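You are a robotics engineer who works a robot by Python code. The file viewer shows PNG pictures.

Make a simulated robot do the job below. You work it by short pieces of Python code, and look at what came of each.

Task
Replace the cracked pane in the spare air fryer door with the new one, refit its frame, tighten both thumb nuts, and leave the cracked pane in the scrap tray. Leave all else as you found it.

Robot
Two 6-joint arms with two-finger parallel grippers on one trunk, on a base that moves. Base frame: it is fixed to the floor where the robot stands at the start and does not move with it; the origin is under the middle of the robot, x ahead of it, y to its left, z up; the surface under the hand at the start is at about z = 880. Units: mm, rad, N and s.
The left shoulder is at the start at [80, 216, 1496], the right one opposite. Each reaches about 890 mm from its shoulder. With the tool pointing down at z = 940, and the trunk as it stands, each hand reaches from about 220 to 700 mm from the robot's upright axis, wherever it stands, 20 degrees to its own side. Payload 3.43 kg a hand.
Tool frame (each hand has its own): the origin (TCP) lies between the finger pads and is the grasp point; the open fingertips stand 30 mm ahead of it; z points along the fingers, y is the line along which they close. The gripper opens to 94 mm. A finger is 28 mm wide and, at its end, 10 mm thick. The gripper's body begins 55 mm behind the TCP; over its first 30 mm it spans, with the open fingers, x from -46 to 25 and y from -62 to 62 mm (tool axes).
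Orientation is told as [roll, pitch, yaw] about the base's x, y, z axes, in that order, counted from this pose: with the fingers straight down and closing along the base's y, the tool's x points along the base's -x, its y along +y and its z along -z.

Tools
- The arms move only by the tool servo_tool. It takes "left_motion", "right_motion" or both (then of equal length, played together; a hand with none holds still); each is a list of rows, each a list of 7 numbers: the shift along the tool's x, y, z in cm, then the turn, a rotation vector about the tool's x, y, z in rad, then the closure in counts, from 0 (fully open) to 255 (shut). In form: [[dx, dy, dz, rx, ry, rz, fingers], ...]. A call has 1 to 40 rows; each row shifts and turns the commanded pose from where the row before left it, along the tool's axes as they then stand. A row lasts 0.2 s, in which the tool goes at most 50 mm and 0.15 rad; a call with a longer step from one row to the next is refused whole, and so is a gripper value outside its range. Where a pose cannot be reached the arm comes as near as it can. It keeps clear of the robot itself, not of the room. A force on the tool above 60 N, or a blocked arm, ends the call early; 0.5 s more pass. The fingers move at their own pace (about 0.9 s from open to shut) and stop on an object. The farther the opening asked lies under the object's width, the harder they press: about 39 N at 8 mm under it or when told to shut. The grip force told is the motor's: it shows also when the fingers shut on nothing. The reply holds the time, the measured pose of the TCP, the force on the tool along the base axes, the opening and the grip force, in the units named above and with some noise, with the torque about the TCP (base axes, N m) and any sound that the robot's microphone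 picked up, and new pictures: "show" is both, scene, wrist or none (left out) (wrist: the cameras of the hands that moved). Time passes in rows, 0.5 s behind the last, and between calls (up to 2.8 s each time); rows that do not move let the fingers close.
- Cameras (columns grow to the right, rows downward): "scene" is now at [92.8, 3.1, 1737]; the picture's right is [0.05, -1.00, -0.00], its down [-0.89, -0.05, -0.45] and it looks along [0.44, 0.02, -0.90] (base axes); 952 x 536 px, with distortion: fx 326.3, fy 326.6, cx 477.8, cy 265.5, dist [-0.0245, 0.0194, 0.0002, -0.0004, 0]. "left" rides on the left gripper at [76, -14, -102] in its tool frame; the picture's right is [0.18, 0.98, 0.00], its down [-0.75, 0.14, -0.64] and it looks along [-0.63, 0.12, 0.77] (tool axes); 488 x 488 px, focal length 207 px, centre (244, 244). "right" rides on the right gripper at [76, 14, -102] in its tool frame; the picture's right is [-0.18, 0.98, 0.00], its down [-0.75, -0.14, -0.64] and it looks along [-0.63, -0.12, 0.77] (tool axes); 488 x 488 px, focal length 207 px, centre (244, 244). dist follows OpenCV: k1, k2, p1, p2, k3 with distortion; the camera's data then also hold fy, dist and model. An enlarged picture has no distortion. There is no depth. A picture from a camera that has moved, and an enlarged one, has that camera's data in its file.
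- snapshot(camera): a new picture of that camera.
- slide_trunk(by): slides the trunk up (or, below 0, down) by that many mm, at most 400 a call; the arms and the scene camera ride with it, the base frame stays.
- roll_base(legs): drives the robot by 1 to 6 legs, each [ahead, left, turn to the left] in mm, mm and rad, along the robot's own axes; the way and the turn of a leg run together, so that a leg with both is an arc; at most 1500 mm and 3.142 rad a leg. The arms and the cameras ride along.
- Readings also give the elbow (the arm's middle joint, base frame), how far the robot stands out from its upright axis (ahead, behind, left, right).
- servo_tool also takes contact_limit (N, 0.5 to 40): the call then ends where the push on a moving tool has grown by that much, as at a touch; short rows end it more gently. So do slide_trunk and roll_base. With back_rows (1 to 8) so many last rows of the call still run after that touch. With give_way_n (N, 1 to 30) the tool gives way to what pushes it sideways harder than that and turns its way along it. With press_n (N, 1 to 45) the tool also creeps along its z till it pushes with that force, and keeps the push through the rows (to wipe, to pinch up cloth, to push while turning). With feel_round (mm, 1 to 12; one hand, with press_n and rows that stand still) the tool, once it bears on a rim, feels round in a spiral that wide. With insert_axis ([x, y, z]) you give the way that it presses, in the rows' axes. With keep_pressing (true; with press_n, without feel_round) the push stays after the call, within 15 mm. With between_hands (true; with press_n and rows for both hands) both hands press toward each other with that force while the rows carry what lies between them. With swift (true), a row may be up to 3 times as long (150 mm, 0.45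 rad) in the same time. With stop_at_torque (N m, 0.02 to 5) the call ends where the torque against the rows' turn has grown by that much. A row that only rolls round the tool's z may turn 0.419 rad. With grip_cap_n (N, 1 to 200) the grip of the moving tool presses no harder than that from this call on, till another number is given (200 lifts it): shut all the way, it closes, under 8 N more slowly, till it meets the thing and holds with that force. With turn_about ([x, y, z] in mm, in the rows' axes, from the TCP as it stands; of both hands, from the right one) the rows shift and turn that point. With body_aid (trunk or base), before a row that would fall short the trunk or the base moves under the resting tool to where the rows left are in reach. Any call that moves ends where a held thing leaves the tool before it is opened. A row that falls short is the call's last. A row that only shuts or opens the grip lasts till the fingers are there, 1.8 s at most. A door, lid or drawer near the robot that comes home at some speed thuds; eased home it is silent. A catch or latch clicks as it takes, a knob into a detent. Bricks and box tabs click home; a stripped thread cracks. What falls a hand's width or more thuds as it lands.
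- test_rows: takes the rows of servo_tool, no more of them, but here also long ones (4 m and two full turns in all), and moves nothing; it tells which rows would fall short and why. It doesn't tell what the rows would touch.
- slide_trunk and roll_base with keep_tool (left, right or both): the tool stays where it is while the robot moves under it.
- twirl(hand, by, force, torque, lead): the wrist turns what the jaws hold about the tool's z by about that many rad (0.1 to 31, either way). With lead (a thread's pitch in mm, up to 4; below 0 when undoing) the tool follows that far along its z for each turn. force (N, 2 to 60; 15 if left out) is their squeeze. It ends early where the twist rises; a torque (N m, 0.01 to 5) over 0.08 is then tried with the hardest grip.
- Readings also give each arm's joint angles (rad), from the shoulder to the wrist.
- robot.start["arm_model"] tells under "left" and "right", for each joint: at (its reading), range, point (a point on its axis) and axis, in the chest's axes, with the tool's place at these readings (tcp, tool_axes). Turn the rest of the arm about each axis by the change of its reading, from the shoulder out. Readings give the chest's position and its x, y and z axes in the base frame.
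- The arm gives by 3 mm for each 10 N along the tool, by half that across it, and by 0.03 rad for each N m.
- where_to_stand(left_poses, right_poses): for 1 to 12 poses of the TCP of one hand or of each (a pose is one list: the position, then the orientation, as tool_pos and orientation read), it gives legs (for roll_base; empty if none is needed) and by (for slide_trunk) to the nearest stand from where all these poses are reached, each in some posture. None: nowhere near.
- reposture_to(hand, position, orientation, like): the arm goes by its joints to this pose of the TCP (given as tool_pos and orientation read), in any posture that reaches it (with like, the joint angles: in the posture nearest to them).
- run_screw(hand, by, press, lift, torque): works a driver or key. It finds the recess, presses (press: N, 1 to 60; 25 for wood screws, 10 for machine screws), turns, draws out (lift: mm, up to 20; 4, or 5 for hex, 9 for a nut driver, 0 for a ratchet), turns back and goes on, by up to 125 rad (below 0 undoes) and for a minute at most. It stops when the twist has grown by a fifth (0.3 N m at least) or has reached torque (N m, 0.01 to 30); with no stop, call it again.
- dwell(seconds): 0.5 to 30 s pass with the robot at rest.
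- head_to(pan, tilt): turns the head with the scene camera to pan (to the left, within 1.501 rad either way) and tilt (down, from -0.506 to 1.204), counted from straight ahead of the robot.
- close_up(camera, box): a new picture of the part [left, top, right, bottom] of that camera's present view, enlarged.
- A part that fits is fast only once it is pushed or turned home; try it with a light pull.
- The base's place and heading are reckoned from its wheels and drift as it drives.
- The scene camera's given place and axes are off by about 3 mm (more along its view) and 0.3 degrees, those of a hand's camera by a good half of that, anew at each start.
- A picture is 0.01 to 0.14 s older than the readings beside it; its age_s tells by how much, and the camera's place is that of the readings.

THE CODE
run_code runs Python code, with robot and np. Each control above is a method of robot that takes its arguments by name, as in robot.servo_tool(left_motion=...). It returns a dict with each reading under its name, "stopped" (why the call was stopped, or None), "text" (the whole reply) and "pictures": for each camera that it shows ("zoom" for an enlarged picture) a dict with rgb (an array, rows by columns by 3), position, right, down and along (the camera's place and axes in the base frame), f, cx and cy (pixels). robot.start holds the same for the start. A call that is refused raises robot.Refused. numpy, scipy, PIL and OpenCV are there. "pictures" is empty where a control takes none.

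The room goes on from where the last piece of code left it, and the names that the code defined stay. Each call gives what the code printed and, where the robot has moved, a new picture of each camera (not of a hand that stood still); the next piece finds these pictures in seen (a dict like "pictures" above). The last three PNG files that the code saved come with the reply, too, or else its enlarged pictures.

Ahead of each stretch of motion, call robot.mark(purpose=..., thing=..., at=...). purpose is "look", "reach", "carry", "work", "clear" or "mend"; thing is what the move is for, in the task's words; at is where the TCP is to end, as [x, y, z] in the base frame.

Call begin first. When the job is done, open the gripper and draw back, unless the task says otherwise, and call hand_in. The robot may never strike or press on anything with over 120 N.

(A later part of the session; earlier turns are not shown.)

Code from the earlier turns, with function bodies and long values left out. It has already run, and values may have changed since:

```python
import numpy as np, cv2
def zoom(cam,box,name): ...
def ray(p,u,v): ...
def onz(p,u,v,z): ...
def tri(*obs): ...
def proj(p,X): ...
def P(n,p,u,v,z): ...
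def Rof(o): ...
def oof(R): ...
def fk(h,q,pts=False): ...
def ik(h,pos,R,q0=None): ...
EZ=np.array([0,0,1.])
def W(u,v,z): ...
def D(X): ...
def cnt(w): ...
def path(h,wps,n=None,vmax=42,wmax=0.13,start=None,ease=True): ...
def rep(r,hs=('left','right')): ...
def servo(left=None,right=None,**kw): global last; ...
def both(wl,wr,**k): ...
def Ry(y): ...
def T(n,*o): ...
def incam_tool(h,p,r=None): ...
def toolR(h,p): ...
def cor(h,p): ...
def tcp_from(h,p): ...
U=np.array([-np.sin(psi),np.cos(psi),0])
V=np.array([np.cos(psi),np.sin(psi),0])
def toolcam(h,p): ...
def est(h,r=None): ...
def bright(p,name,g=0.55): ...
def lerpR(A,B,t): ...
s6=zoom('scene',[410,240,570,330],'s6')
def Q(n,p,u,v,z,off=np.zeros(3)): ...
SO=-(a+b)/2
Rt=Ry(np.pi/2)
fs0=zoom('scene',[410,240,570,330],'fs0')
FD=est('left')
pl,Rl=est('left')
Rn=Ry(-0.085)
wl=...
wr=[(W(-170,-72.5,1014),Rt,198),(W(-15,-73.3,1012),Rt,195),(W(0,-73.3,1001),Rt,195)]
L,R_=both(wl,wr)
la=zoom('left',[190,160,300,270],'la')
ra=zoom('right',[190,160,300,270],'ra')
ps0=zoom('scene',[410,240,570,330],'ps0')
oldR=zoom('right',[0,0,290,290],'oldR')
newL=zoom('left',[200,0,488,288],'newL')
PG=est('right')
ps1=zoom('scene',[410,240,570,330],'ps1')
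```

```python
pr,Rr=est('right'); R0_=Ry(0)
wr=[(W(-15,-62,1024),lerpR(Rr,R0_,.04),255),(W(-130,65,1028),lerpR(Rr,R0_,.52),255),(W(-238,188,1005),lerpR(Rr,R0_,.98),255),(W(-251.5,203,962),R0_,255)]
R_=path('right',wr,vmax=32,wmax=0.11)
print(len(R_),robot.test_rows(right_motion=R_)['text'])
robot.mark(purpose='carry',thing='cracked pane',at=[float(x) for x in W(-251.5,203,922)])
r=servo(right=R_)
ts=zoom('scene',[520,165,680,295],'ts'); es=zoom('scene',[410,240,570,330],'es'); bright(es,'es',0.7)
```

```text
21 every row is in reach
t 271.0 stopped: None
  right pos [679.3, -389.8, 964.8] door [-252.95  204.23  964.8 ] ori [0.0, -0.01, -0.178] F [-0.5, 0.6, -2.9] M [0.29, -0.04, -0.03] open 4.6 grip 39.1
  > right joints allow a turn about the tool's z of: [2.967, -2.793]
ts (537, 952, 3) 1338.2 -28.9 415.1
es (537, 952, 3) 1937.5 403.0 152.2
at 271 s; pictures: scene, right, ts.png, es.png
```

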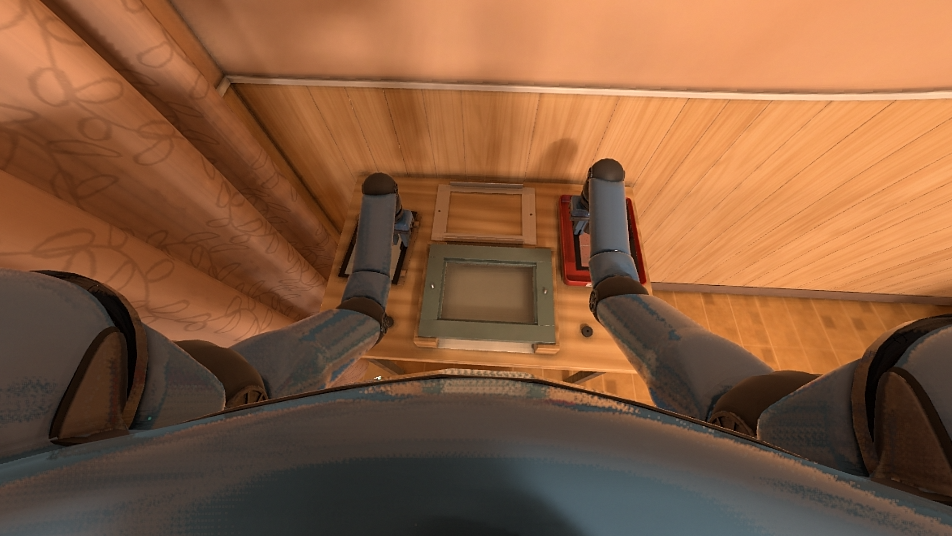

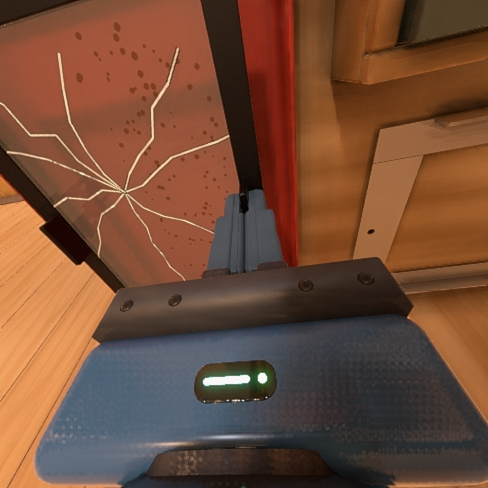

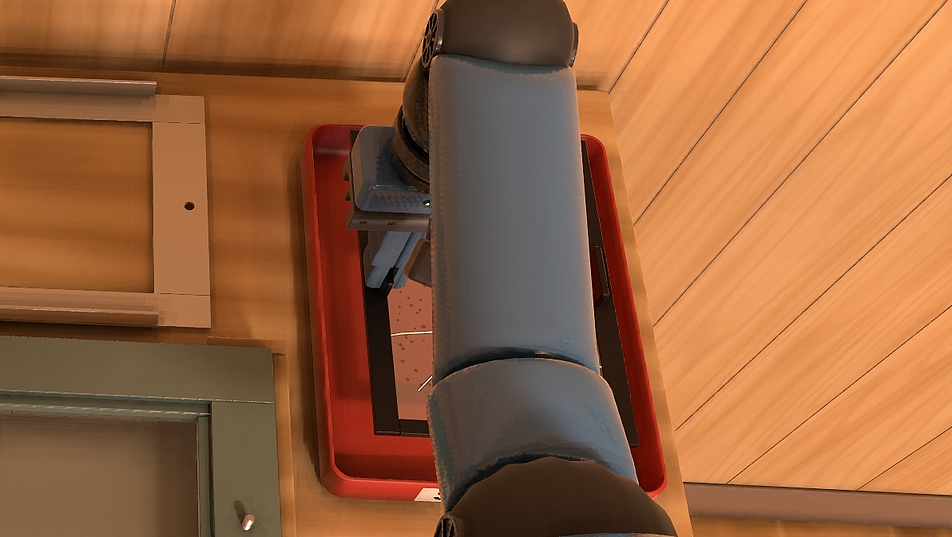

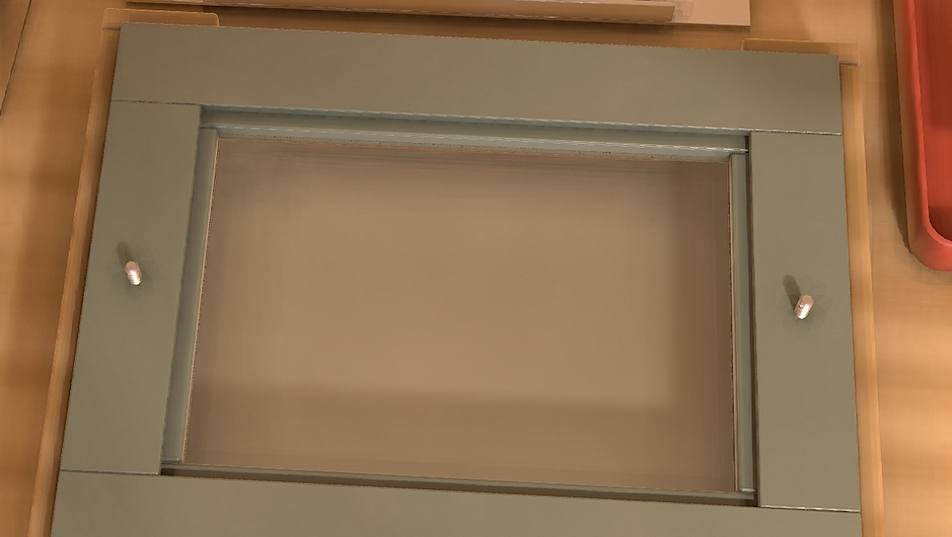

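```python
pc=cor('right',seen['right'])
for z in(906,912,918):
    print(z,D(onz(pc,293,5,z)),D(onz(pc,297,255,z)))
Q('pane NL',ts,375,435,932,SO);Q('pane NR',ts,637,445,932,SO);Q('pane FL',ts,351,130,932,SO)
print('recess')
RC=[Q('FL',es,200.5,104.5,949,SO),Q('FR',es,751,131,949,SO),Q('NR',es,758.5,506.5,949,SO),Q('NL',es,160,474.5,949,SO)]
print(np.mean(RC,0))
print('frame on table');Q('hole R',ts,189.5,206,883,SO)
e1=zoom('scene',[436,252,466,282],'e1');bright(e1,'e1',0.7)
e2=zoom('scene',[515,300,545,330],'e2');bright(e2,'e2',0.7)
```

```text
906 [-209.34  105.54  906.  ] [-211.58  286.46  906.  ]
912 [-210.46  106.26  912.  ] [-212.62  280.48  912.  ]
918 [-211.58  106.98  918.  ] [-213.65  274.49  918.  ]
pane NL [-237.45   76.6   932.  ]
pane NR [-410.61   78.59  932.  ]
pane FL [-239.75  330.94  932.  ]
recess
FL [126.04  87.85 949.  ]
FR [-126.3    87.79  949.  ]
NR [-124.91  -88.    949.  ]
NL [125.37 -87.78 949.  ]
[  0.05  -0.03 949.  ]
frame on table
hole R [-125.15  290.3   883.  ]
e1 (537, 952, 3) 5110.5 895.7 244.6
e2 (537, 952, 3) 5110.5 -342.6 -507.4
at 271 s; pictures: e1.png, e2.png
```

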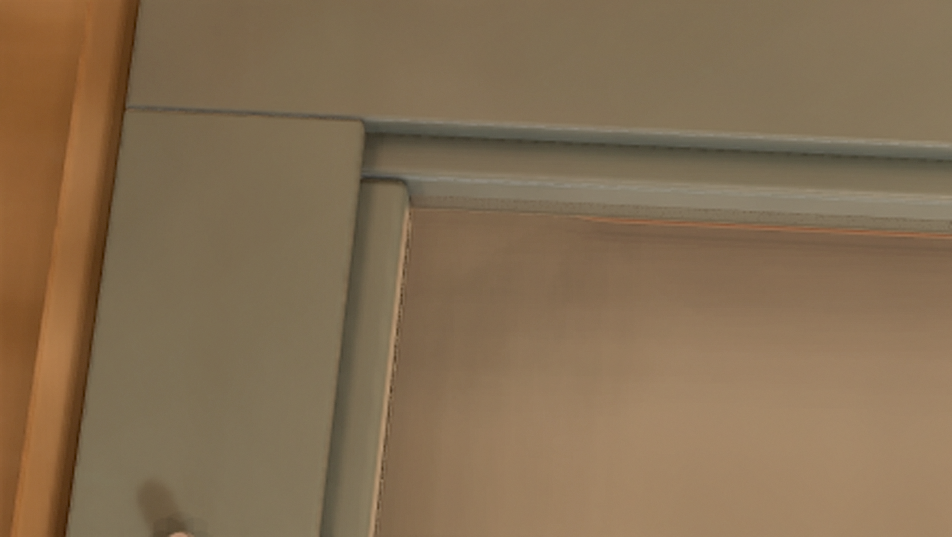

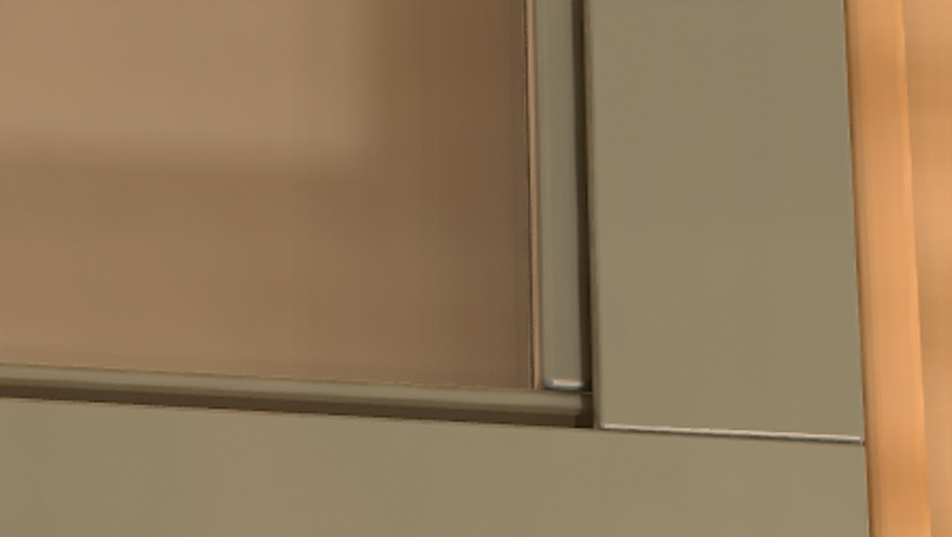

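```python
r=servo(right=[[0,0,0.5,0,0,0,255]]*7+[[0,0,0.3,0,0,0,255]]+[[0,0,0.15,0,0,0,255]]*8,contact_limit=4)
```

```text
t 274.5 stopped: stopped in row 15 (right hand): the force on the tool changed by as much as was asked; the commanded pose now lies on the row's line, as far along as the tool got
  right pos [679.1, -387.9, 919.8] door [-251.11  203.7   919.8 ] ori [-0.002, -0.004, -0.179] F [0.3, -0.4, -1.8] M [0.08, 0.24, -0.11] open 4.6 grip 38.7
  > right joints allow a turn about the tool's z of: [2.967, -2.793]
  > stopped in row 15 (right hand): the force on the tool changed by as much as was asked; the commanded pose now lies on the row's line, as far along as the tool got
at 275 s; pictures: scene, right
```

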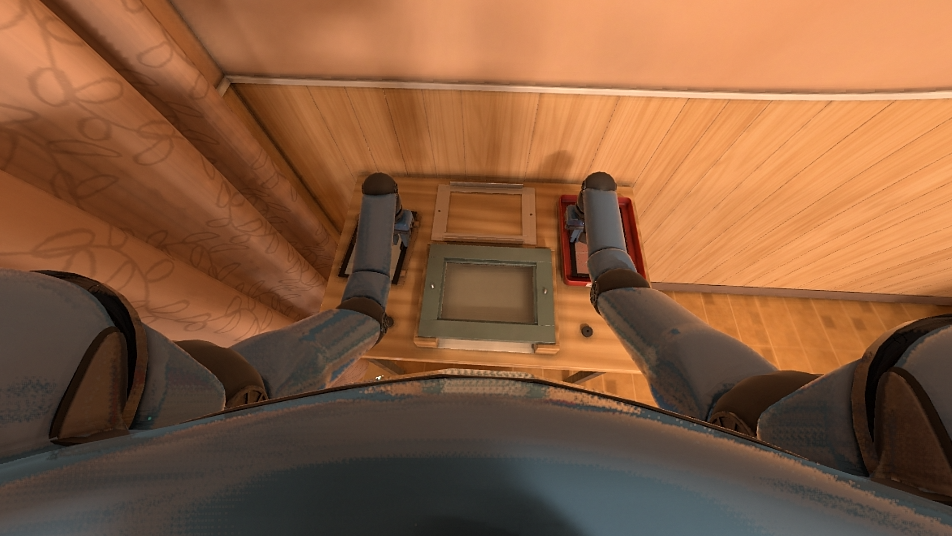

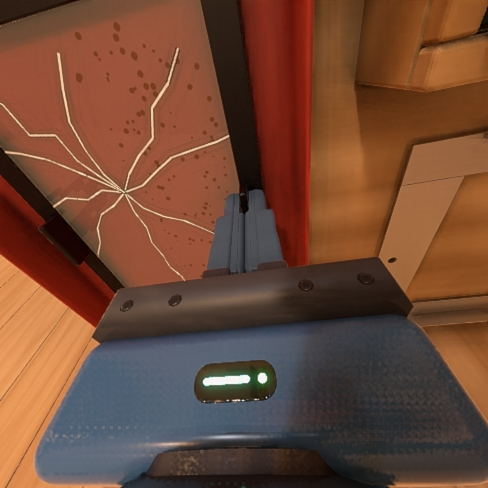

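```python
robot.mark(purpose='clear',thing='cracked pane',at=[float(x) for x in W(-190,-10,1012)])
r=servo(right=[[0,0,0.06,0,0,0,255],[0,0,0,0,0,0,208]])
pr,Rr=est('right')
wr=[(pr+45*EZ,Rr,208),(W(-232,140,1005),R0_,208),(W(-190,-10,1012),R0_,208)]
R_=path('right',wr)
n=len(R_)
pl,Rl=est('left')
L=path('left',[(pl+Rl@np.array([-1.0,0.9,8]),Rl,195),(pl+Rl@np.array([-1.0,0.9,17.5]),Rl,195)],n=n)
print(n,robot.test_rows(left_motion=L,right_motion=R_)['text'])
robot.mark(purpose='reach',thing='new pane',at=[float(x) for x in pl+Rl@np.array([-1.0,0.9,19.5])])
r=servo(L,R_)
la=zoom('left',[190,160,300,270],'la'); bright(la,'la')
ts=zoom('scene',[520,165,680,295],'ts')
```

```text
t 275.4 stopped: None
  right pos [678.5, -389.3, 920.2] door [-252.6   203.35  920.2 ] ori [-0.002, -0.004, -0.179] F [0.5, 0.0, -0.1] M [0.01, 0.02, 0.04] open 17.6 grip 0.1
  > right joints allow a turn about the tool's z of: [2.967, -2.793]
10 every row is in reach
t 277.8 stopped: None
  left pos [716.5, 122.9, 931.6] door [258.34 151.08 931.6 ] ori [0.003, 0.003, -0.266] F [-0.3, -0.1, 0.3] M [-0.02, 0.01, -0.01] open 21.7 grip 0.0
  right pos [478.3, -288.7, 1010.4] door [-188.6   -11.37 1010.4 ] ori [-0.004, -0.006, -0.177] F [0.3, -0.7, 0.0] M [0.02, 0.01, -0.01] open 17.6 grip 0.1
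  > left joints allow a turn about the tool's z of: [2.793, -3.142]
  > right joints allow a turn about the tool's z of: [2.793, -2.967]
la (488, 488, 3) 919.6 239.6 372.7
ts (537, 952, 3) 1338.2 -28.9 415.1
at 278 s; pictures: scene, right, left, la.png, ts.png
```

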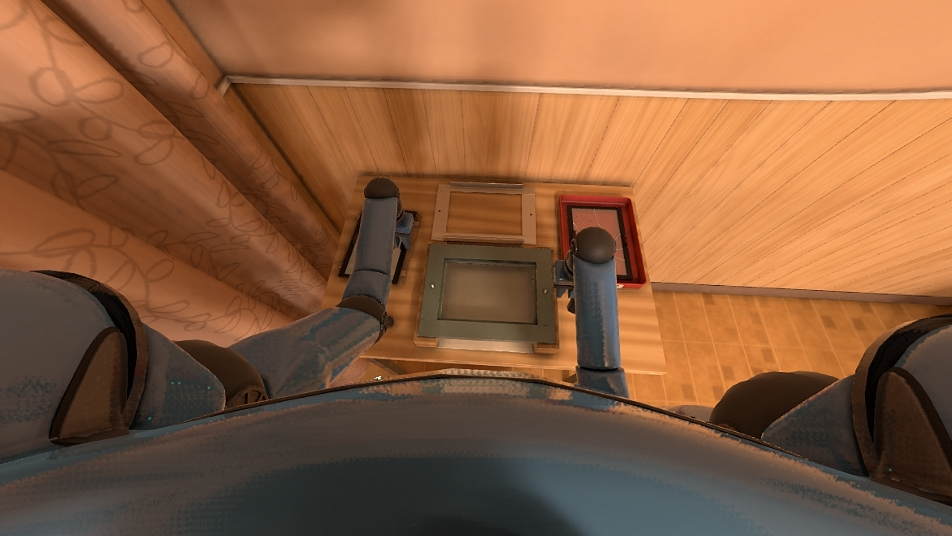

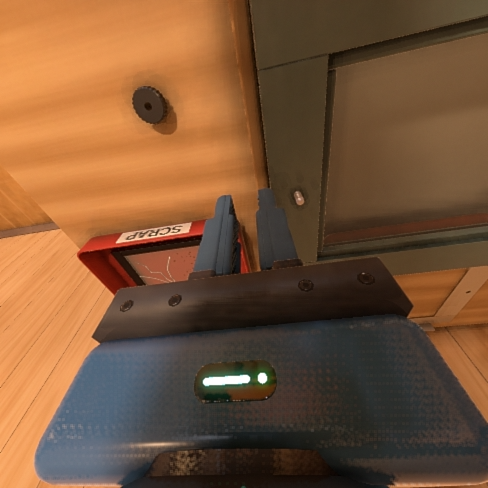

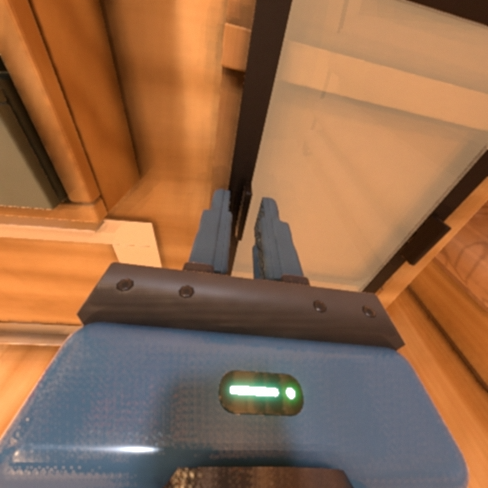

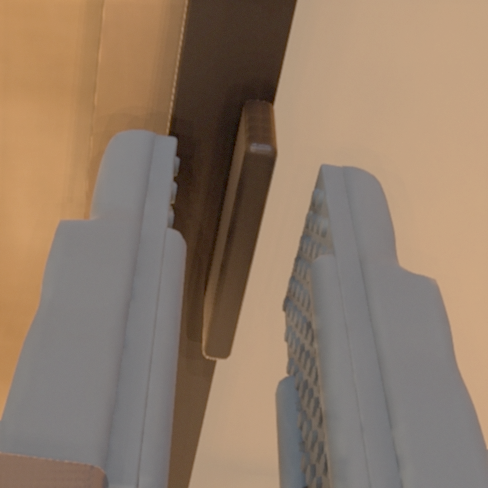

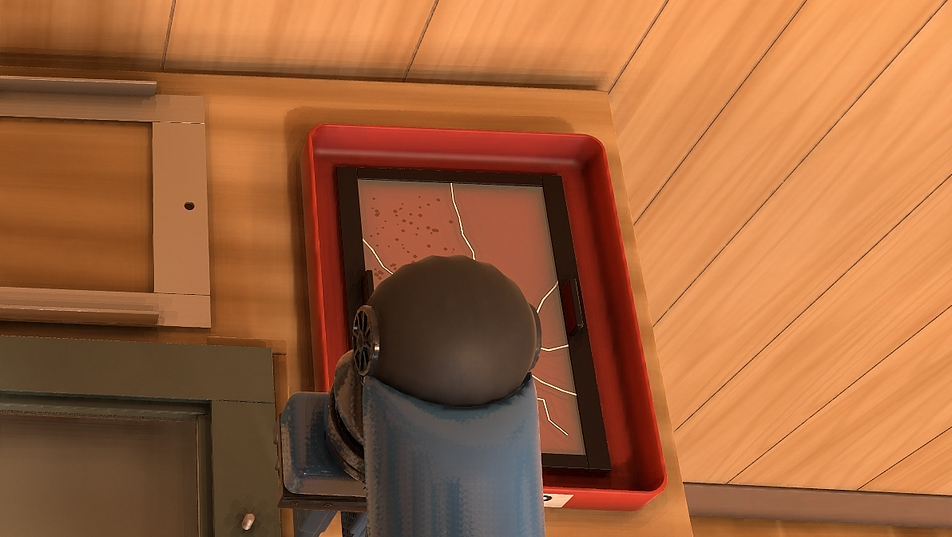

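```python
q=toolcam('left',la); print(D(est('left')[0]),D(tcp_from('left',la)[0]))
for z in(17,19,21,23):
    A,B=onz(q,262,147,z),onz(q,216,359,z); print(z,A,B,(A+B)/2,np.linalg.norm(A-B))
for z in(32,34,36,38): print(z,onz(q,259.5,101,z))
rr=zoom('right',[280,30,488,280],'rr'); bright(rr,'rr')
pc=cor('right',rr)
```

```text
[257.93 150.79 931.12] [258.44 150.69 930.68]
17 [20.77  0.25 17.  ] [-17.4    0.33  17.  ] [ 1.68  0.29 17.  ] 38.168852954418234
19 [19.81  0.48 19.  ] [-19.01   0.56  19.  ] [ 0.4   0.52 19.  ] 38.82242920363772
21 [18.85  0.71 21.  ] [-20.62   0.79  21.  ] [-0.88  0.75 21.  ] 39.47600545285721
23 [17.9   0.94 23.  ] [-22.23   1.02  23.  ] [-2.17  0.98 23.  ] 40.12958170207669
32 [20.84  0.12 32.  ]
34 [19.99  0.32 34.  ]
36 [19.14  0.52 36.  ]
38 [18.3   0.72 38.  ]
rr (488, 488, 3) 404.6 11.7 417.7
at 278 s; pictures: rr.png
```

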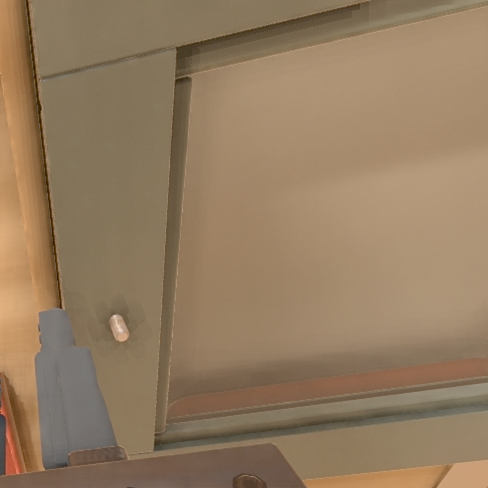

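```python
r=servo([[0,0.05,0.35,0,0,0,200],[0,0,0,0,0,0,255],[0,0,0,0,0,0,255]])
NG=est('left'); print(D(NG[0]),oof(NG[1]))
ng0=zoom('left',[200,0,488,288],'ng0')
pl,Rl=est('left'); Rf=Ry(-np.pi/2)
wl=[(pl+14*EZ,Rl,255),(W(252,145,995),lerpR(Rl,Rf,.02),255),(W(160,55,1027),lerpR(Rl,Rf,.42),255),(W(18,-60,1024),lerpR(Rl,Rf,.97),255),(W(0,-74.3,1010),Rf,255),(W(0,-74.3,994),Rf,255)]
L=path('left',wl,vmax=28,wmax=0.10)
print(len(L),robot.test_rows(left_motion=L)['text'])
robot.mark(purpose='carry',thing='new pane',at=[float(x) for x in W(0,-74.3,980)])
r=servo(L)
ng1=zoom('left',[200,0,488,288],'ng1'); bright(ng1,'ng1')
rr1=zoom('right',[280,30,488,280],'rr1'); bright(rr1,'rr1')
ns=zoom('scene',[410,240,570,330],'ns'); bright(ns,'ns',0.7)
```

```text
t 278.9 stopped: None
  left pos [716.1, 123.0, 926.9] door [258.37 150.67 926.9 ] ori [0.001, 0.003, -0.266] F [0.3, -0.1, 0.5] M [0.03, 0.0, 0.01] open 4.7 grip 39.6
  > left_mean force: [0.44, -0.29, -0.08]
  > right_mean force: [0.15, 0.21, -0.01]
  > left joints allow a turn about the tool's z of: [2.793, -3.142]
[258.54 151.04 927.3 ] [ 0.    0.   -0.27]
ng0 (488, 488, 3) 351.2 74.6 413.4
24 every row is in reach
t 284.0 stopped: None
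  left pos [449.2, -91.7, 993.0] door [  0.26 -74.51 993.  ] ori [-0.008, -0.001, -1.742] F [-0.2, 0.1, -3.6] M [0.05, 0.25, 0.01] open 4.7 grip 39.1
  > left joints allow a turn about the tool's z of: [2.094, -3.84]
ng1 (488, 488, 3) 351.2 74.6 413.4
rr1 (488, 488, 3) 404.6 11.7 417.7
ns (537, 952, 3) 1937.5 403.0 152.2
at 284 s; pictures: scene, left, ng1.png, rr1.png, ns.png
```

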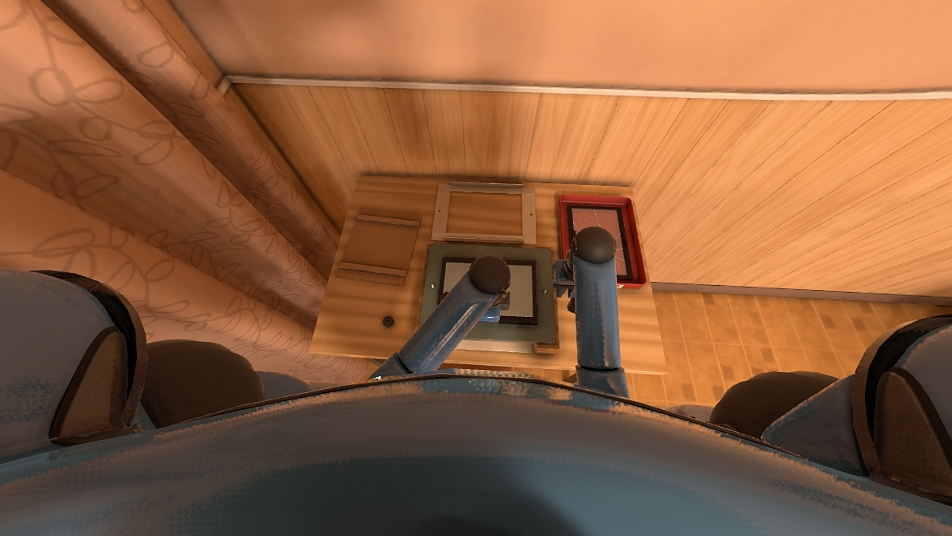

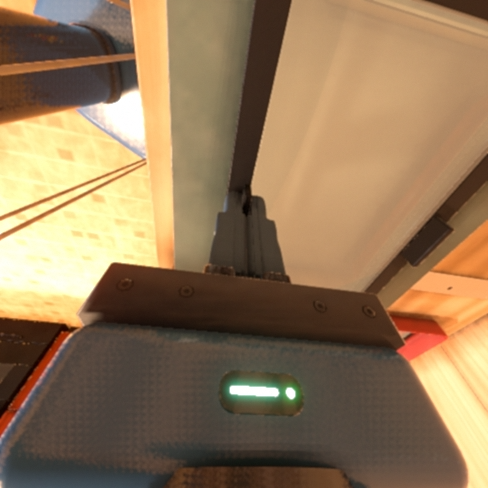

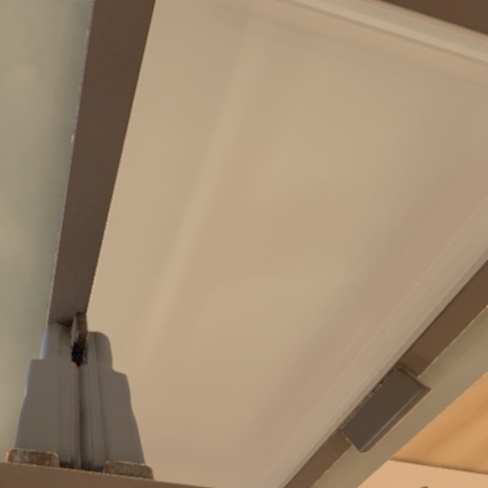

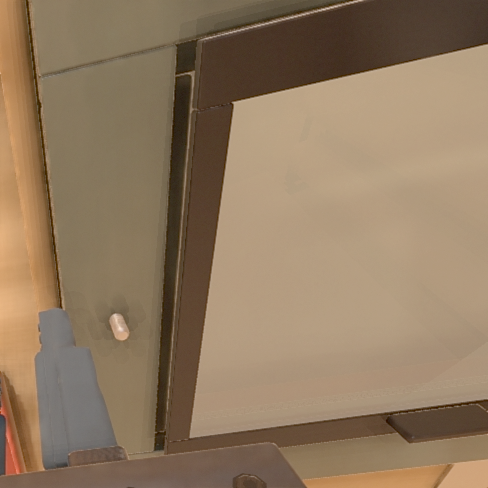

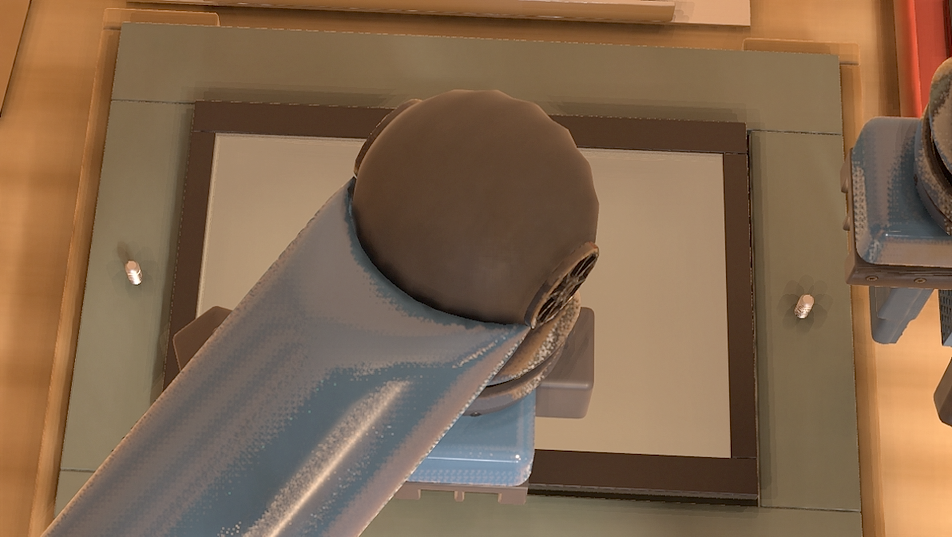

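```python
from scipy.ndimage import map_coordinates, gaussian_filter
def edge(p,a,b,half=5,n=30,sign=0):
    g=gaussian_filter(p['rgb'].astype(float).mean(2),0.7); a=np.array(a,float);b=np.array(b,float)
    d=(b-a)/np.linalg.norm(b-a); nn=np.array([-d[1],d[0]]); s=np.arange(-half,half+.01,.1); out=[]
    for t in np.linspace(0,1,n):
        c=a+t*(b-a); xy=c+s[:,None]*nn
        pr=map_coordinates(g,[xy[:,1],xy[:,0]],order=3,mode='nearest'); gr=np.gradient(pr)
        gr=np.abs(gr) if sign==0 else sign*gr
        out.append(c+s[np.argmax(gr)]*nn)
    out=np.array(out); 
    for _ in range(2):
        m=out.mean(0); v=np.linalg.svd(out-m)[2]; e=(out-m)@v[1]; out=out[np.abs(e)<max(0.3,1.5*e.std())]
    m=out.mean(0); v=np.linalg.svd(out-m)[2][0]
    return m,v
def inter(l1,l2):
    t=np.linalg.solve(np.c_[l1[1],-l2[1]],l2[0]-l1[0]); return l1[0]+t[0]*l1[1]
# old seated pane
oF1=edge(ps0,(235,140.5),(350,146)); oF2=edge(fs0,(630,159),(715,163)); oL=edge(ps0,(222,152),(194,425)); oR=edge(fs0,(724.7,175),(728,340)); oN=edge(s6,(590,458),(720,464.5)); oR=edge(s6,(724.7,175),(729.5,455))
oFL,oFR,oNR=inter(oF1,oL),inter(oF2,oR),inter(oN,oR)
nF1=edge(ns,(225,134),(355,139)); nF2=edge(ns,(595,148.5),(712,153)); nL=edge(ns,(214,145),(197,300)); nR=edge(ns,(723.2,165),(730,445)); nN=edge(ns,(545,450),(720,457.5))
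nFL,nFR,nNR=inter(nF1,nL),inter(nF2,nR),inter(nN,nR)
print(oFL,oFR,oNR,nFL,nFR,nNR)
for dz in(10,12,14):
    print(dz,[D(onz(ns,*n_,948+dz))[:2]-D(onz(ns,*o_,948))[:2] for n_,o_ in((nFL,oFL),(nFR,oFR),(nNR,oNR))])
print('old',[D(onz(ns,*o_,948))+SO for o_ in(oFL,oFR,oNR)])
# right camera, tied to the recess corners
pc=cor('right',rr1); 
print('recess NR',D(onz(pc,176.5,47,949)),'FR',D(onz(pc,154.5,450,949)),' (with rr pose)',D(onz(cor('right',rr),176.5,47,949)))
ro=np.array([-125.3,-87.9,949])-D(onz(pc,176.5,47,949))
sc2=dict(ns); sc2['position']=ns['position']+SO[0]*U+SO[1]*V
pc2=dict(pc); pc2['position']=pc['position']+ro[0]*U+ro[1]*V
print(ro)
T('NR inner',(sc2,*nNR),(pc2,233,102)); T('FR inner',(sc2,*nFR),(pc2,189.5,438))
print(D(est('left')[0]),oof(est('left')[1])*1000, est('left')[1].T@EZ*1000)
```

```text
[223.97 139.02] [724.31 163.16] [729.99 465.3 ] [215.39 132.31] [722.05 153.59] [730.27 457.49]
10 [array([ 2.88, -1.81]), array([ 2.5 , -0.25]), array([1.39, 0.19])]
12 [array([ 2.61, -2.82]), array([ 2.81, -1.26]), array([ 1.7 , -0.46])]
14 [array([ 2.34, -3.83]), array([ 3.12, -2.27]), array([ 2.02, -1.11])]
old [array([113.8 ,  71.02, 948.  ]), array([-113.91,   71.07,  948.  ]), array([-113.52,  -70.75,  948.  ])]
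recess NR [-126.76  -86.96  949.  ] FR [-126.73   85.78  949.  ]  (with rr pose) [-125.61  -87.33  949.  ]
[ 1.46 -0.94  0.  ]
NR inner [ 431.86 -202.3   961.76] door [-111.67  -72.22  961.76] [0.44, 0.44]
FR inner [ 571.93 -226.33  958.49] door [-110.8    69.89  958.49] [0.78, 0.78]
[ -0.09 -74.54 992.9 ] [   -7.52    -0.65 -1742.99] [  -0.65   -7.52 -999.97]
at 284 s; pictures: none, as the robot has not moved
```

```python
r=servo([[-0.12,0.1,0.15,-0.003,0,0.004,255],[-0.06,0.05,0.15,-0.002,0,0.0025,255]])
def panefit(name):
    p=zoom('scene',[410,240,570,330],name); return p
ns2=panefit('ns2'); bright(ns2,'ns2',0.7)
nF1=edge(ns2,(228,134),(355,140));nF2=edge(ns2,(598,151),(712,156.5)); nL=edge(ns2,(218,145),(201,300)); nR=edge(ns2,(725,168),(732,445)); nN=edge(ns2,(550,449),(720,457.5))
nFL,nFR,nNR=inter(nF1,nL),inter(nF2,nR),inter(nN,nR)
print(nFL,nFR,nNR)
for dz in(8,9,10,11):
    print(dz,[D(onz(ns2,*n_,948+dz))[:2]-D(onz(ns2,*o_,948))[:2] for n_,o_ in((nFL,oFL),(nFR,oFR),(nNR,oNR))])
print(D(est('left')[0]),oof(est('left')[1])*1000, est('left')[1].T@EZ*1000)
print('stud check',edge(ns2,(130,24),(400,35))[0],edge(ps0,(130,24),(400,35))[0],edge(ns2,(841,140),(858,480))[0],edge(ps0,(841,140),(858,480))[0])
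rr2=zoom('right',[280,30,488,280],'rr2'); bright(rr2,'rr2')
```

```text
t 284.6 stopped: None
  left pos [449.1, -93.1, 991.5] door [ -1.14 -74.37 991.5 ] ori [-0.001, 0.002, -1.752] F [-0.3, 0.6, -3.7] M [0.04, 0.26, 0.0] open 4.7 grip 39.2
  > left joints allow a turn about the tool's z of: [2.094, -3.84]
ns2 (537, 952, 3) 1937.5 403.0 152.2
[221.92 129.48] [727.39 154.77] [732.82 458.97]
8 [array([0.34, 0.78]), array([-0.2,  0.3]), array([0.03, 0.25])]
9 [array([0.2 , 0.27]), array([-0.04, -0.21]), array([ 0.19, -0.07])]
10 [array([ 0.07, -0.23]), array([ 0.12, -0.71]), array([ 0.34, -0.4 ])]
11 [array([-0.06, -0.74]), array([ 0.28, -1.22]), array([ 0.5 , -0.72])]
[ -1.44 -74.01 990.74] [    0.04     1.76 -1751.87] [    1.76     0.04 -1000.  ]
stud check [264.32  27.1 ] [273.56  27.46] [851.55 325.18] [851.19 311.7 ]
rr2 (488, 488, 3) 404.6 11.7 417.7
at 285 s; pictures: scene, ns2.png, rr2.png
```

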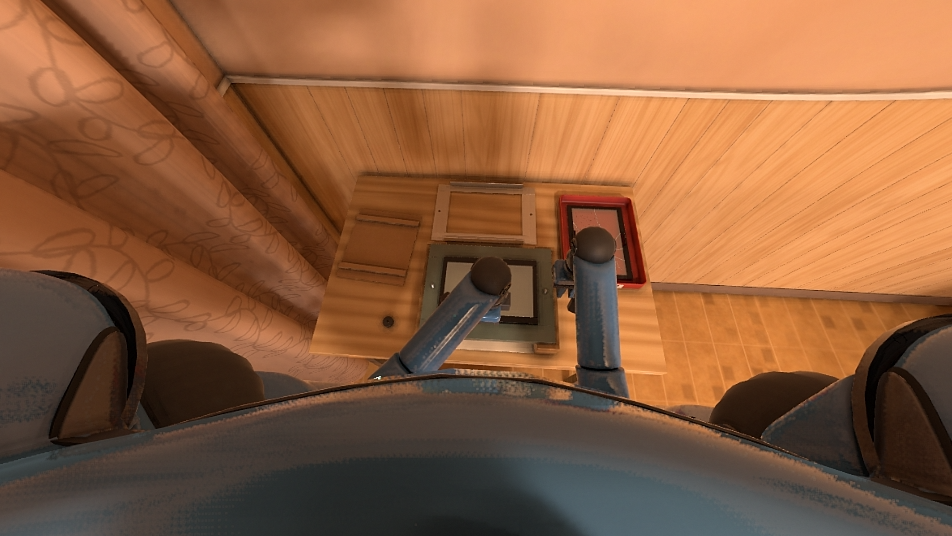

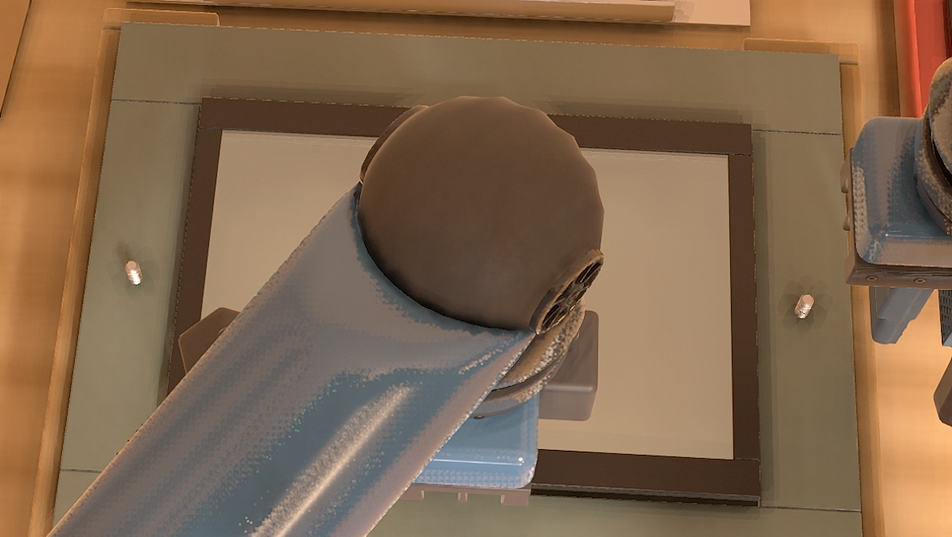

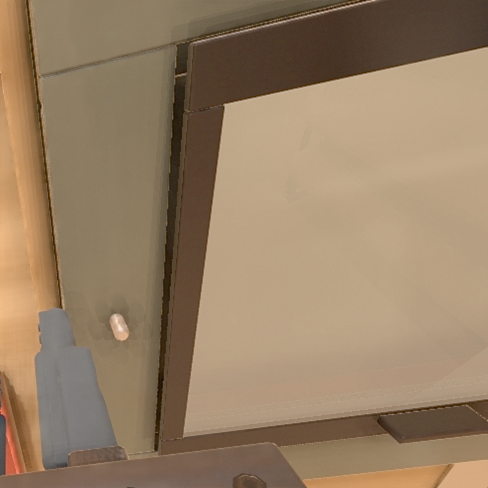

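```python
r=servo([[-0.01,0.03,0.15,0,0,0,255]]+[[0,0,0.15,0,0,0,255]]*8,contact_limit=5)
ns3=panefit('ns3'); bright(ns3,'ns3',0.7)
rr3=zoom('right',[280,30,488,280],'rr3'); bright(rr3,'rr3')
print(D(est('left')[0]))
nF1=edge(ns3,(235,140.5),(350,146));nF2=edge(ns3,(610,158),(715,163)); nL=edge(ns3,(222,152),(207,300)); nR=edge(ns3,(724.7,175),(729.5,455)); nN=edge(ns3,(560,456.5),(720,464.5))
nFL,nFR,nNR=inter(nF1,nL),inter(nF2,nR),inter(nN,nR)
print(nFL-oFL,nFR-oFR,nNR-oNR)
```

```text
t 287.1 stopped: stopped in row 9 (left hand): the force on the tool changed by as much as was asked; the commanded pose now lies on the row's line, as far along as the tool got
  left pos [451.1, -93.0, 978.8] door [ -0.69 -72.41 978.8 ] ori [0.005, 0.004, -1.751] F [0.1, 0.6, -2.5] M [0.19, 0.03, -0.02] open 4.7 grip 38.9
  > left joints allow a turn about the tool's z of: [2.094, -3.84]
  > stopped in row 9 (left hand): the force on the tool changed by as much as was asked; the commanded pose now lies on the row's line, as far along as the tool got
ns3 (537, 952, 3) 1937.5 403.0 152.2
rr3 (488, 488, 3) 404.6 11.7 417.7
[ -0.9  -72.7  979.12]
[-1.23 -1.63] [-1.29 -0.36] [-2.25 -0.32]
at 287 s; pictures: scene, left, ns3.png, rr3.png
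```

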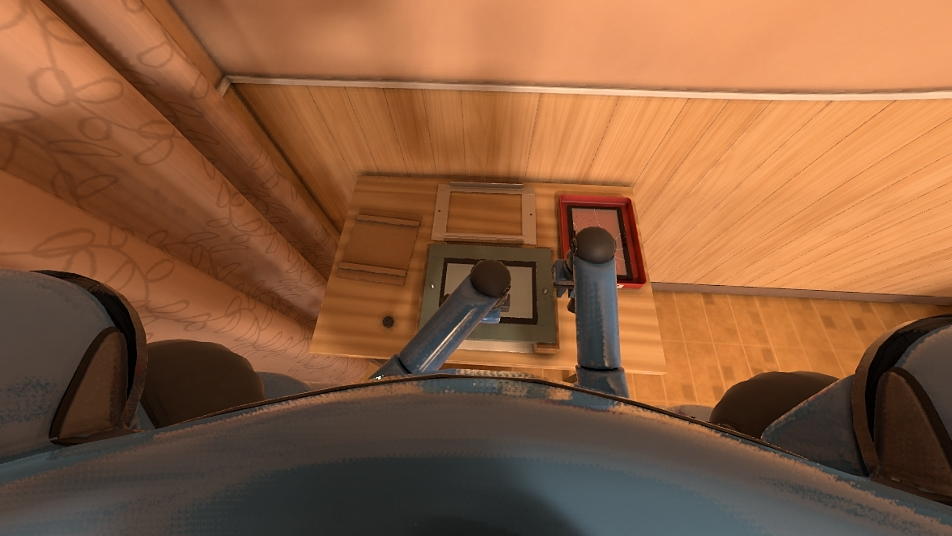

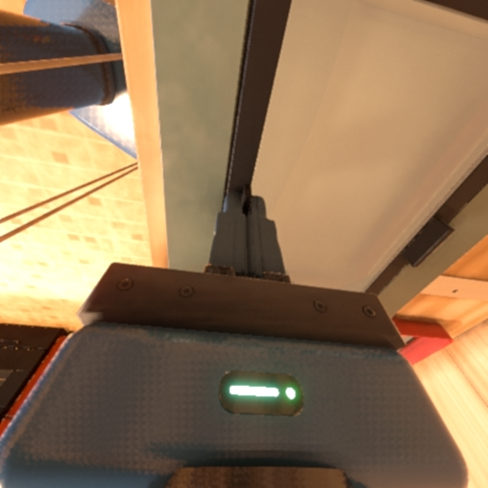

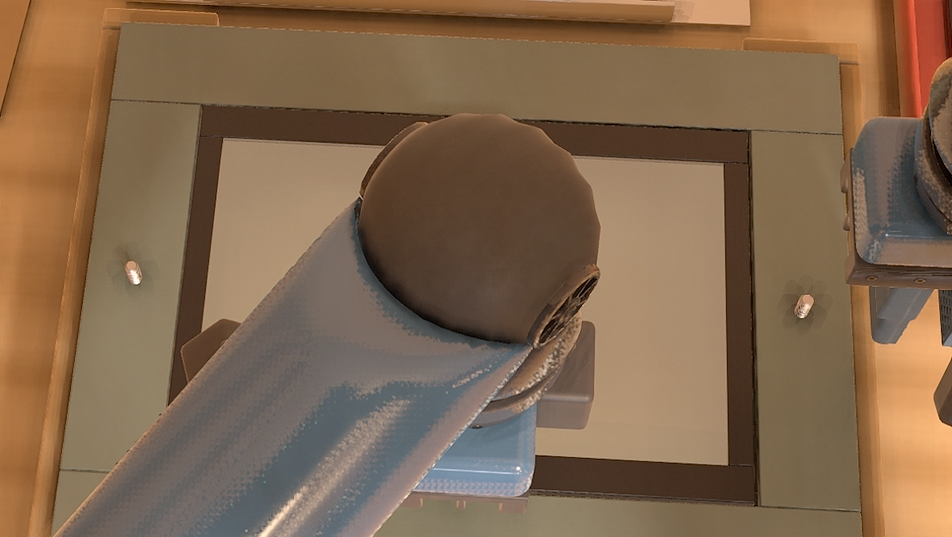

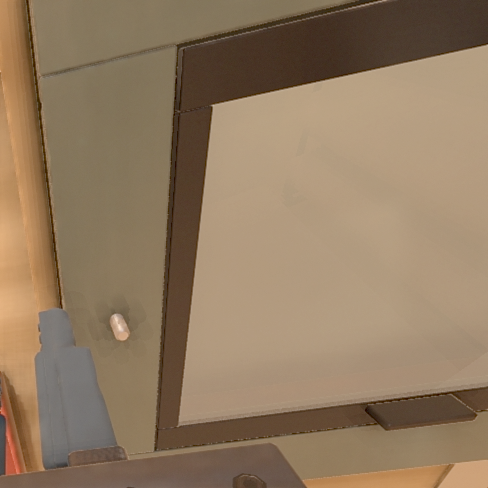

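```python
robot.mark(purpose='clear',thing='new pane',at=[float(x) for x in est('left')[0]+30*EZ])
r=servo([[0,0,0.0,0,0,0,204]])
pl,Rl=est('left')
wl=[(pl+24*EZ,Rf,204),(W(6,0,1016),Rf,204),(W(19,160,1003),Rf,204),(W(20.5,183.6,965),Rf,204),(W(20.5,183.6,933),Rf,204)]
L=path('left',wl,vmax=40)
print(len(L),robot.test_rows(left_motion=L)['text'])
robot.mark(purpose='reach',thing='frame',at=[float(x) for x in W(20.5,183.6,914)])
r=servo(L)
la=zoom('left',[190,100,320,280],'la'); bright(la,'la',0.8)
ns4=panefit('ns4'); bright(ns4,'ns4',0.7)
fs3=zoom('scene',[410,175,570,265],'fs3')
```

```text
t 287.9 stopped: None
  left pos [451.4, -93.2, 978.8] door [ -0.83 -72.08 978.8 ] ori [0.005, 0.004, -1.751] F [0.2, -0.4, 1.1] M [-0.01, -0.04, 0.02] open 18.3 grip 0.1
  > left_mean force: [-0.11, -0.08, -0.13]
  > right_mean force: [-0.02, -0.24, -0.14]
  > left joints allow a turn about the tool's z of: [2.094, -3.84]
12 every row is in reach
t 290.7 stopped: None
  left pos [703.8, -117.2, 931.6] door [ 19.73 180.62 931.6 ] ori [-0.003, 0.002, -1.751] F [0.0, 0.0, 0.1] M [0.01, -0.03, 0.01] open 18.5 grip 0.1
  > left joints allow a turn about the tool's z of: [1.745, -4.189]
la (488, 488, 3) 562.0 214.2 390.4
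ns4 (537, 952, 3) 1937.5 403.0 152.2
fs3 (537, 952, 3) 1935.5 403.1 538.8
at 291 s; pictures: scene, left, la.png, ns4.png, fs3.png
```

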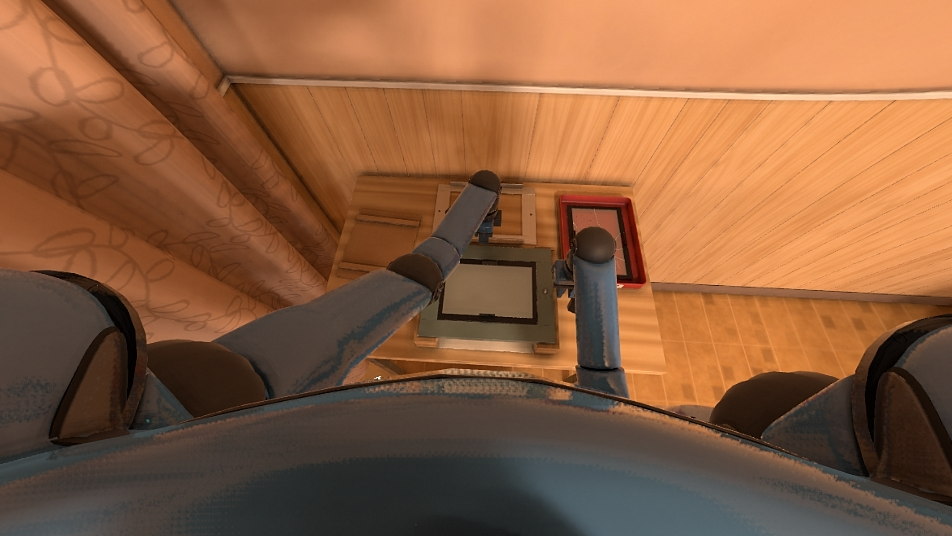

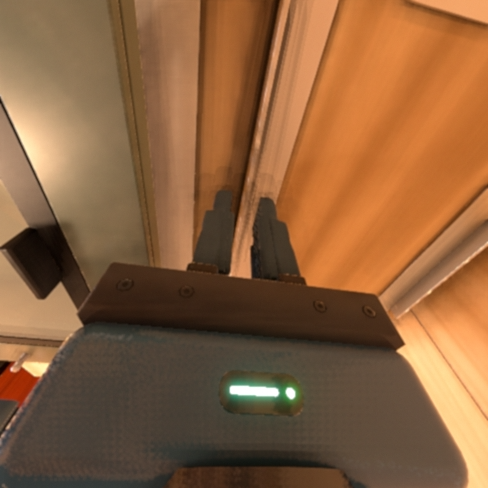

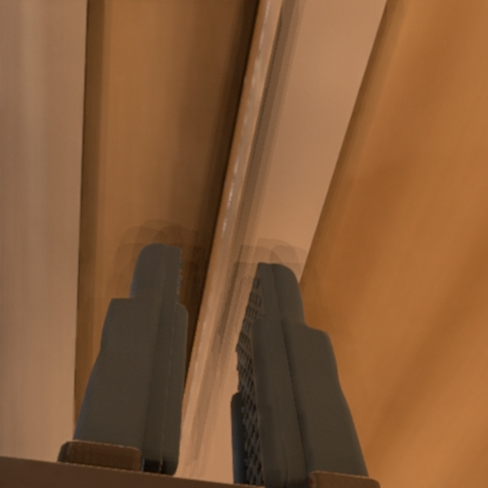

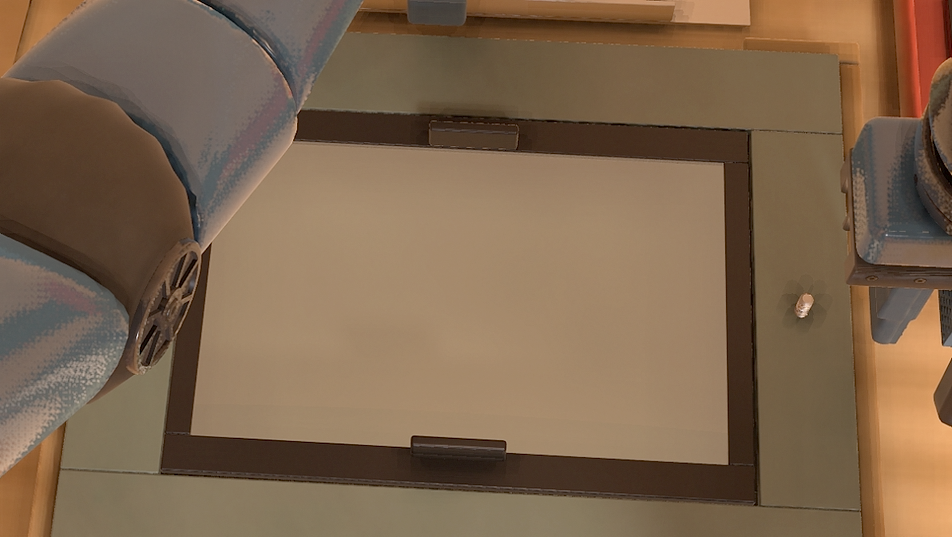

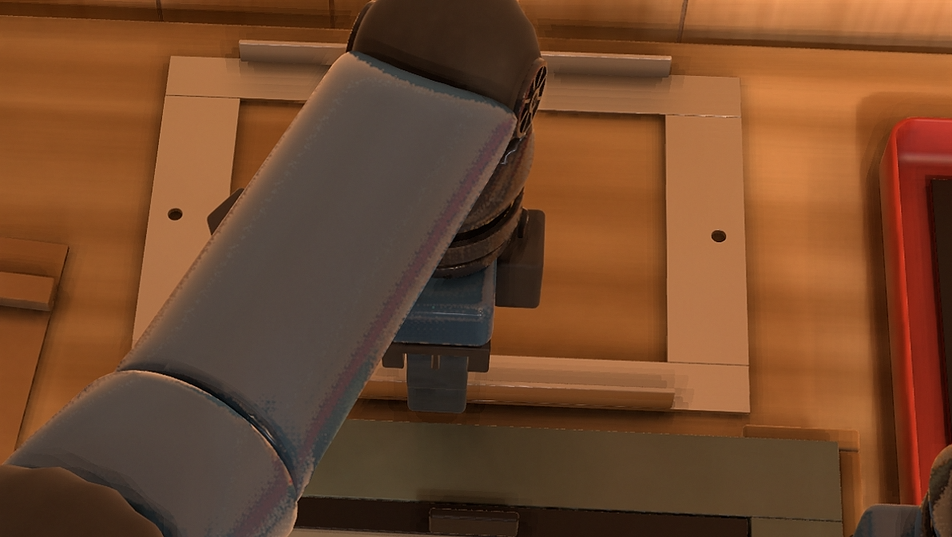

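```python
lz=zoom('left',[240,100,300,160],'lz')
q=toolcam('left',la); 
for uv in((260,0),(267,0),(282,0),(218,225),(224,225),(237,225)): print(uv,onz(q,*uv,33))
print(D(est('left')[0]),D(tcp_from('left',la)[0]),oof(est('left')[1]))
Q('hL',fs3,175,214,883,SO);Q('hR',fs3,718.5,236,883,SO)
```

```text
lz (488, 488, 3) 1686.0 32.5 1171.2
(260, 0) [66.43 -2.36 33.  ]
(267, 0) [66.68 -1.02 33.  ]
(282, 0) [67.22  1.85 33.  ]
(218, 225) [19.87 -1.78 33.  ]
(224, 225) [20.14 -0.32 33.  ]
(237, 225) [20.73  2.83 33.  ]
[ 19.3  181.53 931.99] [ 18.61 183.3  931.89] [-0.    0.   -1.75]
hL [166.61 289.04 883.  ]
hR [-124.95  290.46  883.  ]
at 291 s; pictures: lz.png
```

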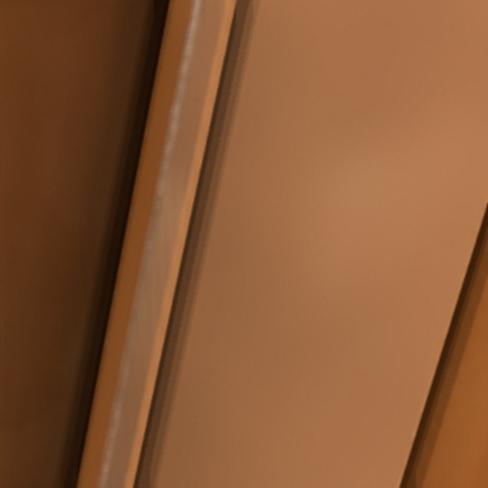

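```python
r=servo([[0.07,0.06,0.5,0,0,-0.005,204],[0.04,0.03,0.55,0,0,-0.003,204],[0,0,0.45,0,0,0,204],[0,0,0.25,0,0,0,204]],contact_limit=5)
r=servo([[0,0,0,0,0,0,255],[0,0,0,0,0,0,255]])
pl,Rl=est('left'); FG2=(pl,Rl); print(D(pl),oof(Rl))
fs4=zoom('scene',[410,175,570,265],'fs4')
Q('hL',fs4,175,214,883,SO);Q('hR',fs4,718.5,236,883,SO)
du=D(pl)[0]-20.8
wl=[(pl+15*EZ,Rl,255),(W(20,183,990),Rf,255),(W(18,160,1020),Rf,255),(W(8,30,1027),Rf,255),(W(du,-92,1022),Rf,255),(W(du,-106.6,1005),Rf,255)]
L=path('left',wl,vmax=30)
print(len(L),robot.test_rows(left_motion=L)['text'])
robot.mark(purpose='carry',thing='frame',at=[float(x) for x in W(du,-106.6,984)])
r=servo(L)
gs1=panefit('gs1'); rr4=zoom('right',[260,130,380,250],'rr4')
```

```text
t 291.8 stopped: None
  left pos [707.8, -117.6, 915.3] door [ 20.04 184.63 915.3 ] ori [-0.003, 0.002, -1.743] F [1.0, -0.2, 0.5] M [0.01, -0.02, 0.03] open 18.5 grip 0.1
  > left joints allow a turn about the tool's z of: [1.745, -4.189]
t 292.7 stopped: None
  left pos [707.4, -117.2, 916.2] door [ 20.36 184.16 916.2 ] ori [-0.003, 0.002, -1.745] F [0.2, 1.2, -0.2] M [0.01, -0.02, 0.02] open 2.3 grip 39.4
  > left_mean force: [0.02, 0.04, -0.04]
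  > right_mean force: [0.19, 0.06, -0.03]
  > left joints allow a turn about the tool's z of: [1.745, -4.189]
[ 20.56 183.96 915.91] [-0.    0.   -1.74]
fs4 (537, 952, 3) 1935.5 403.1 538.8
hL [166.58 288.97 883.  ]
hR [-124.89  290.39  883.  ]
18 every row is in reach
t 296.8 stopped: None
  left pos [417.3, -87.2, 1005.9] door [  -0.9  -106.71 1005.9 ] ori [0.0, -0.004, -1.744] F [-0.2, -0.3, -2.6] M [0.06, 0.28, 0.03] open 2.8 grip 39.5
  > left joints allow a turn about the tool's z of: [2.094, -3.665]
gs1 (537, 952, 3) 1937.5 403.0 152.2
rr4 (488, 488, 3) 843.0 -65.1 463.6
at 297 s; pictures: scene, left, fs4.png, gs1.png, rr4.png
```

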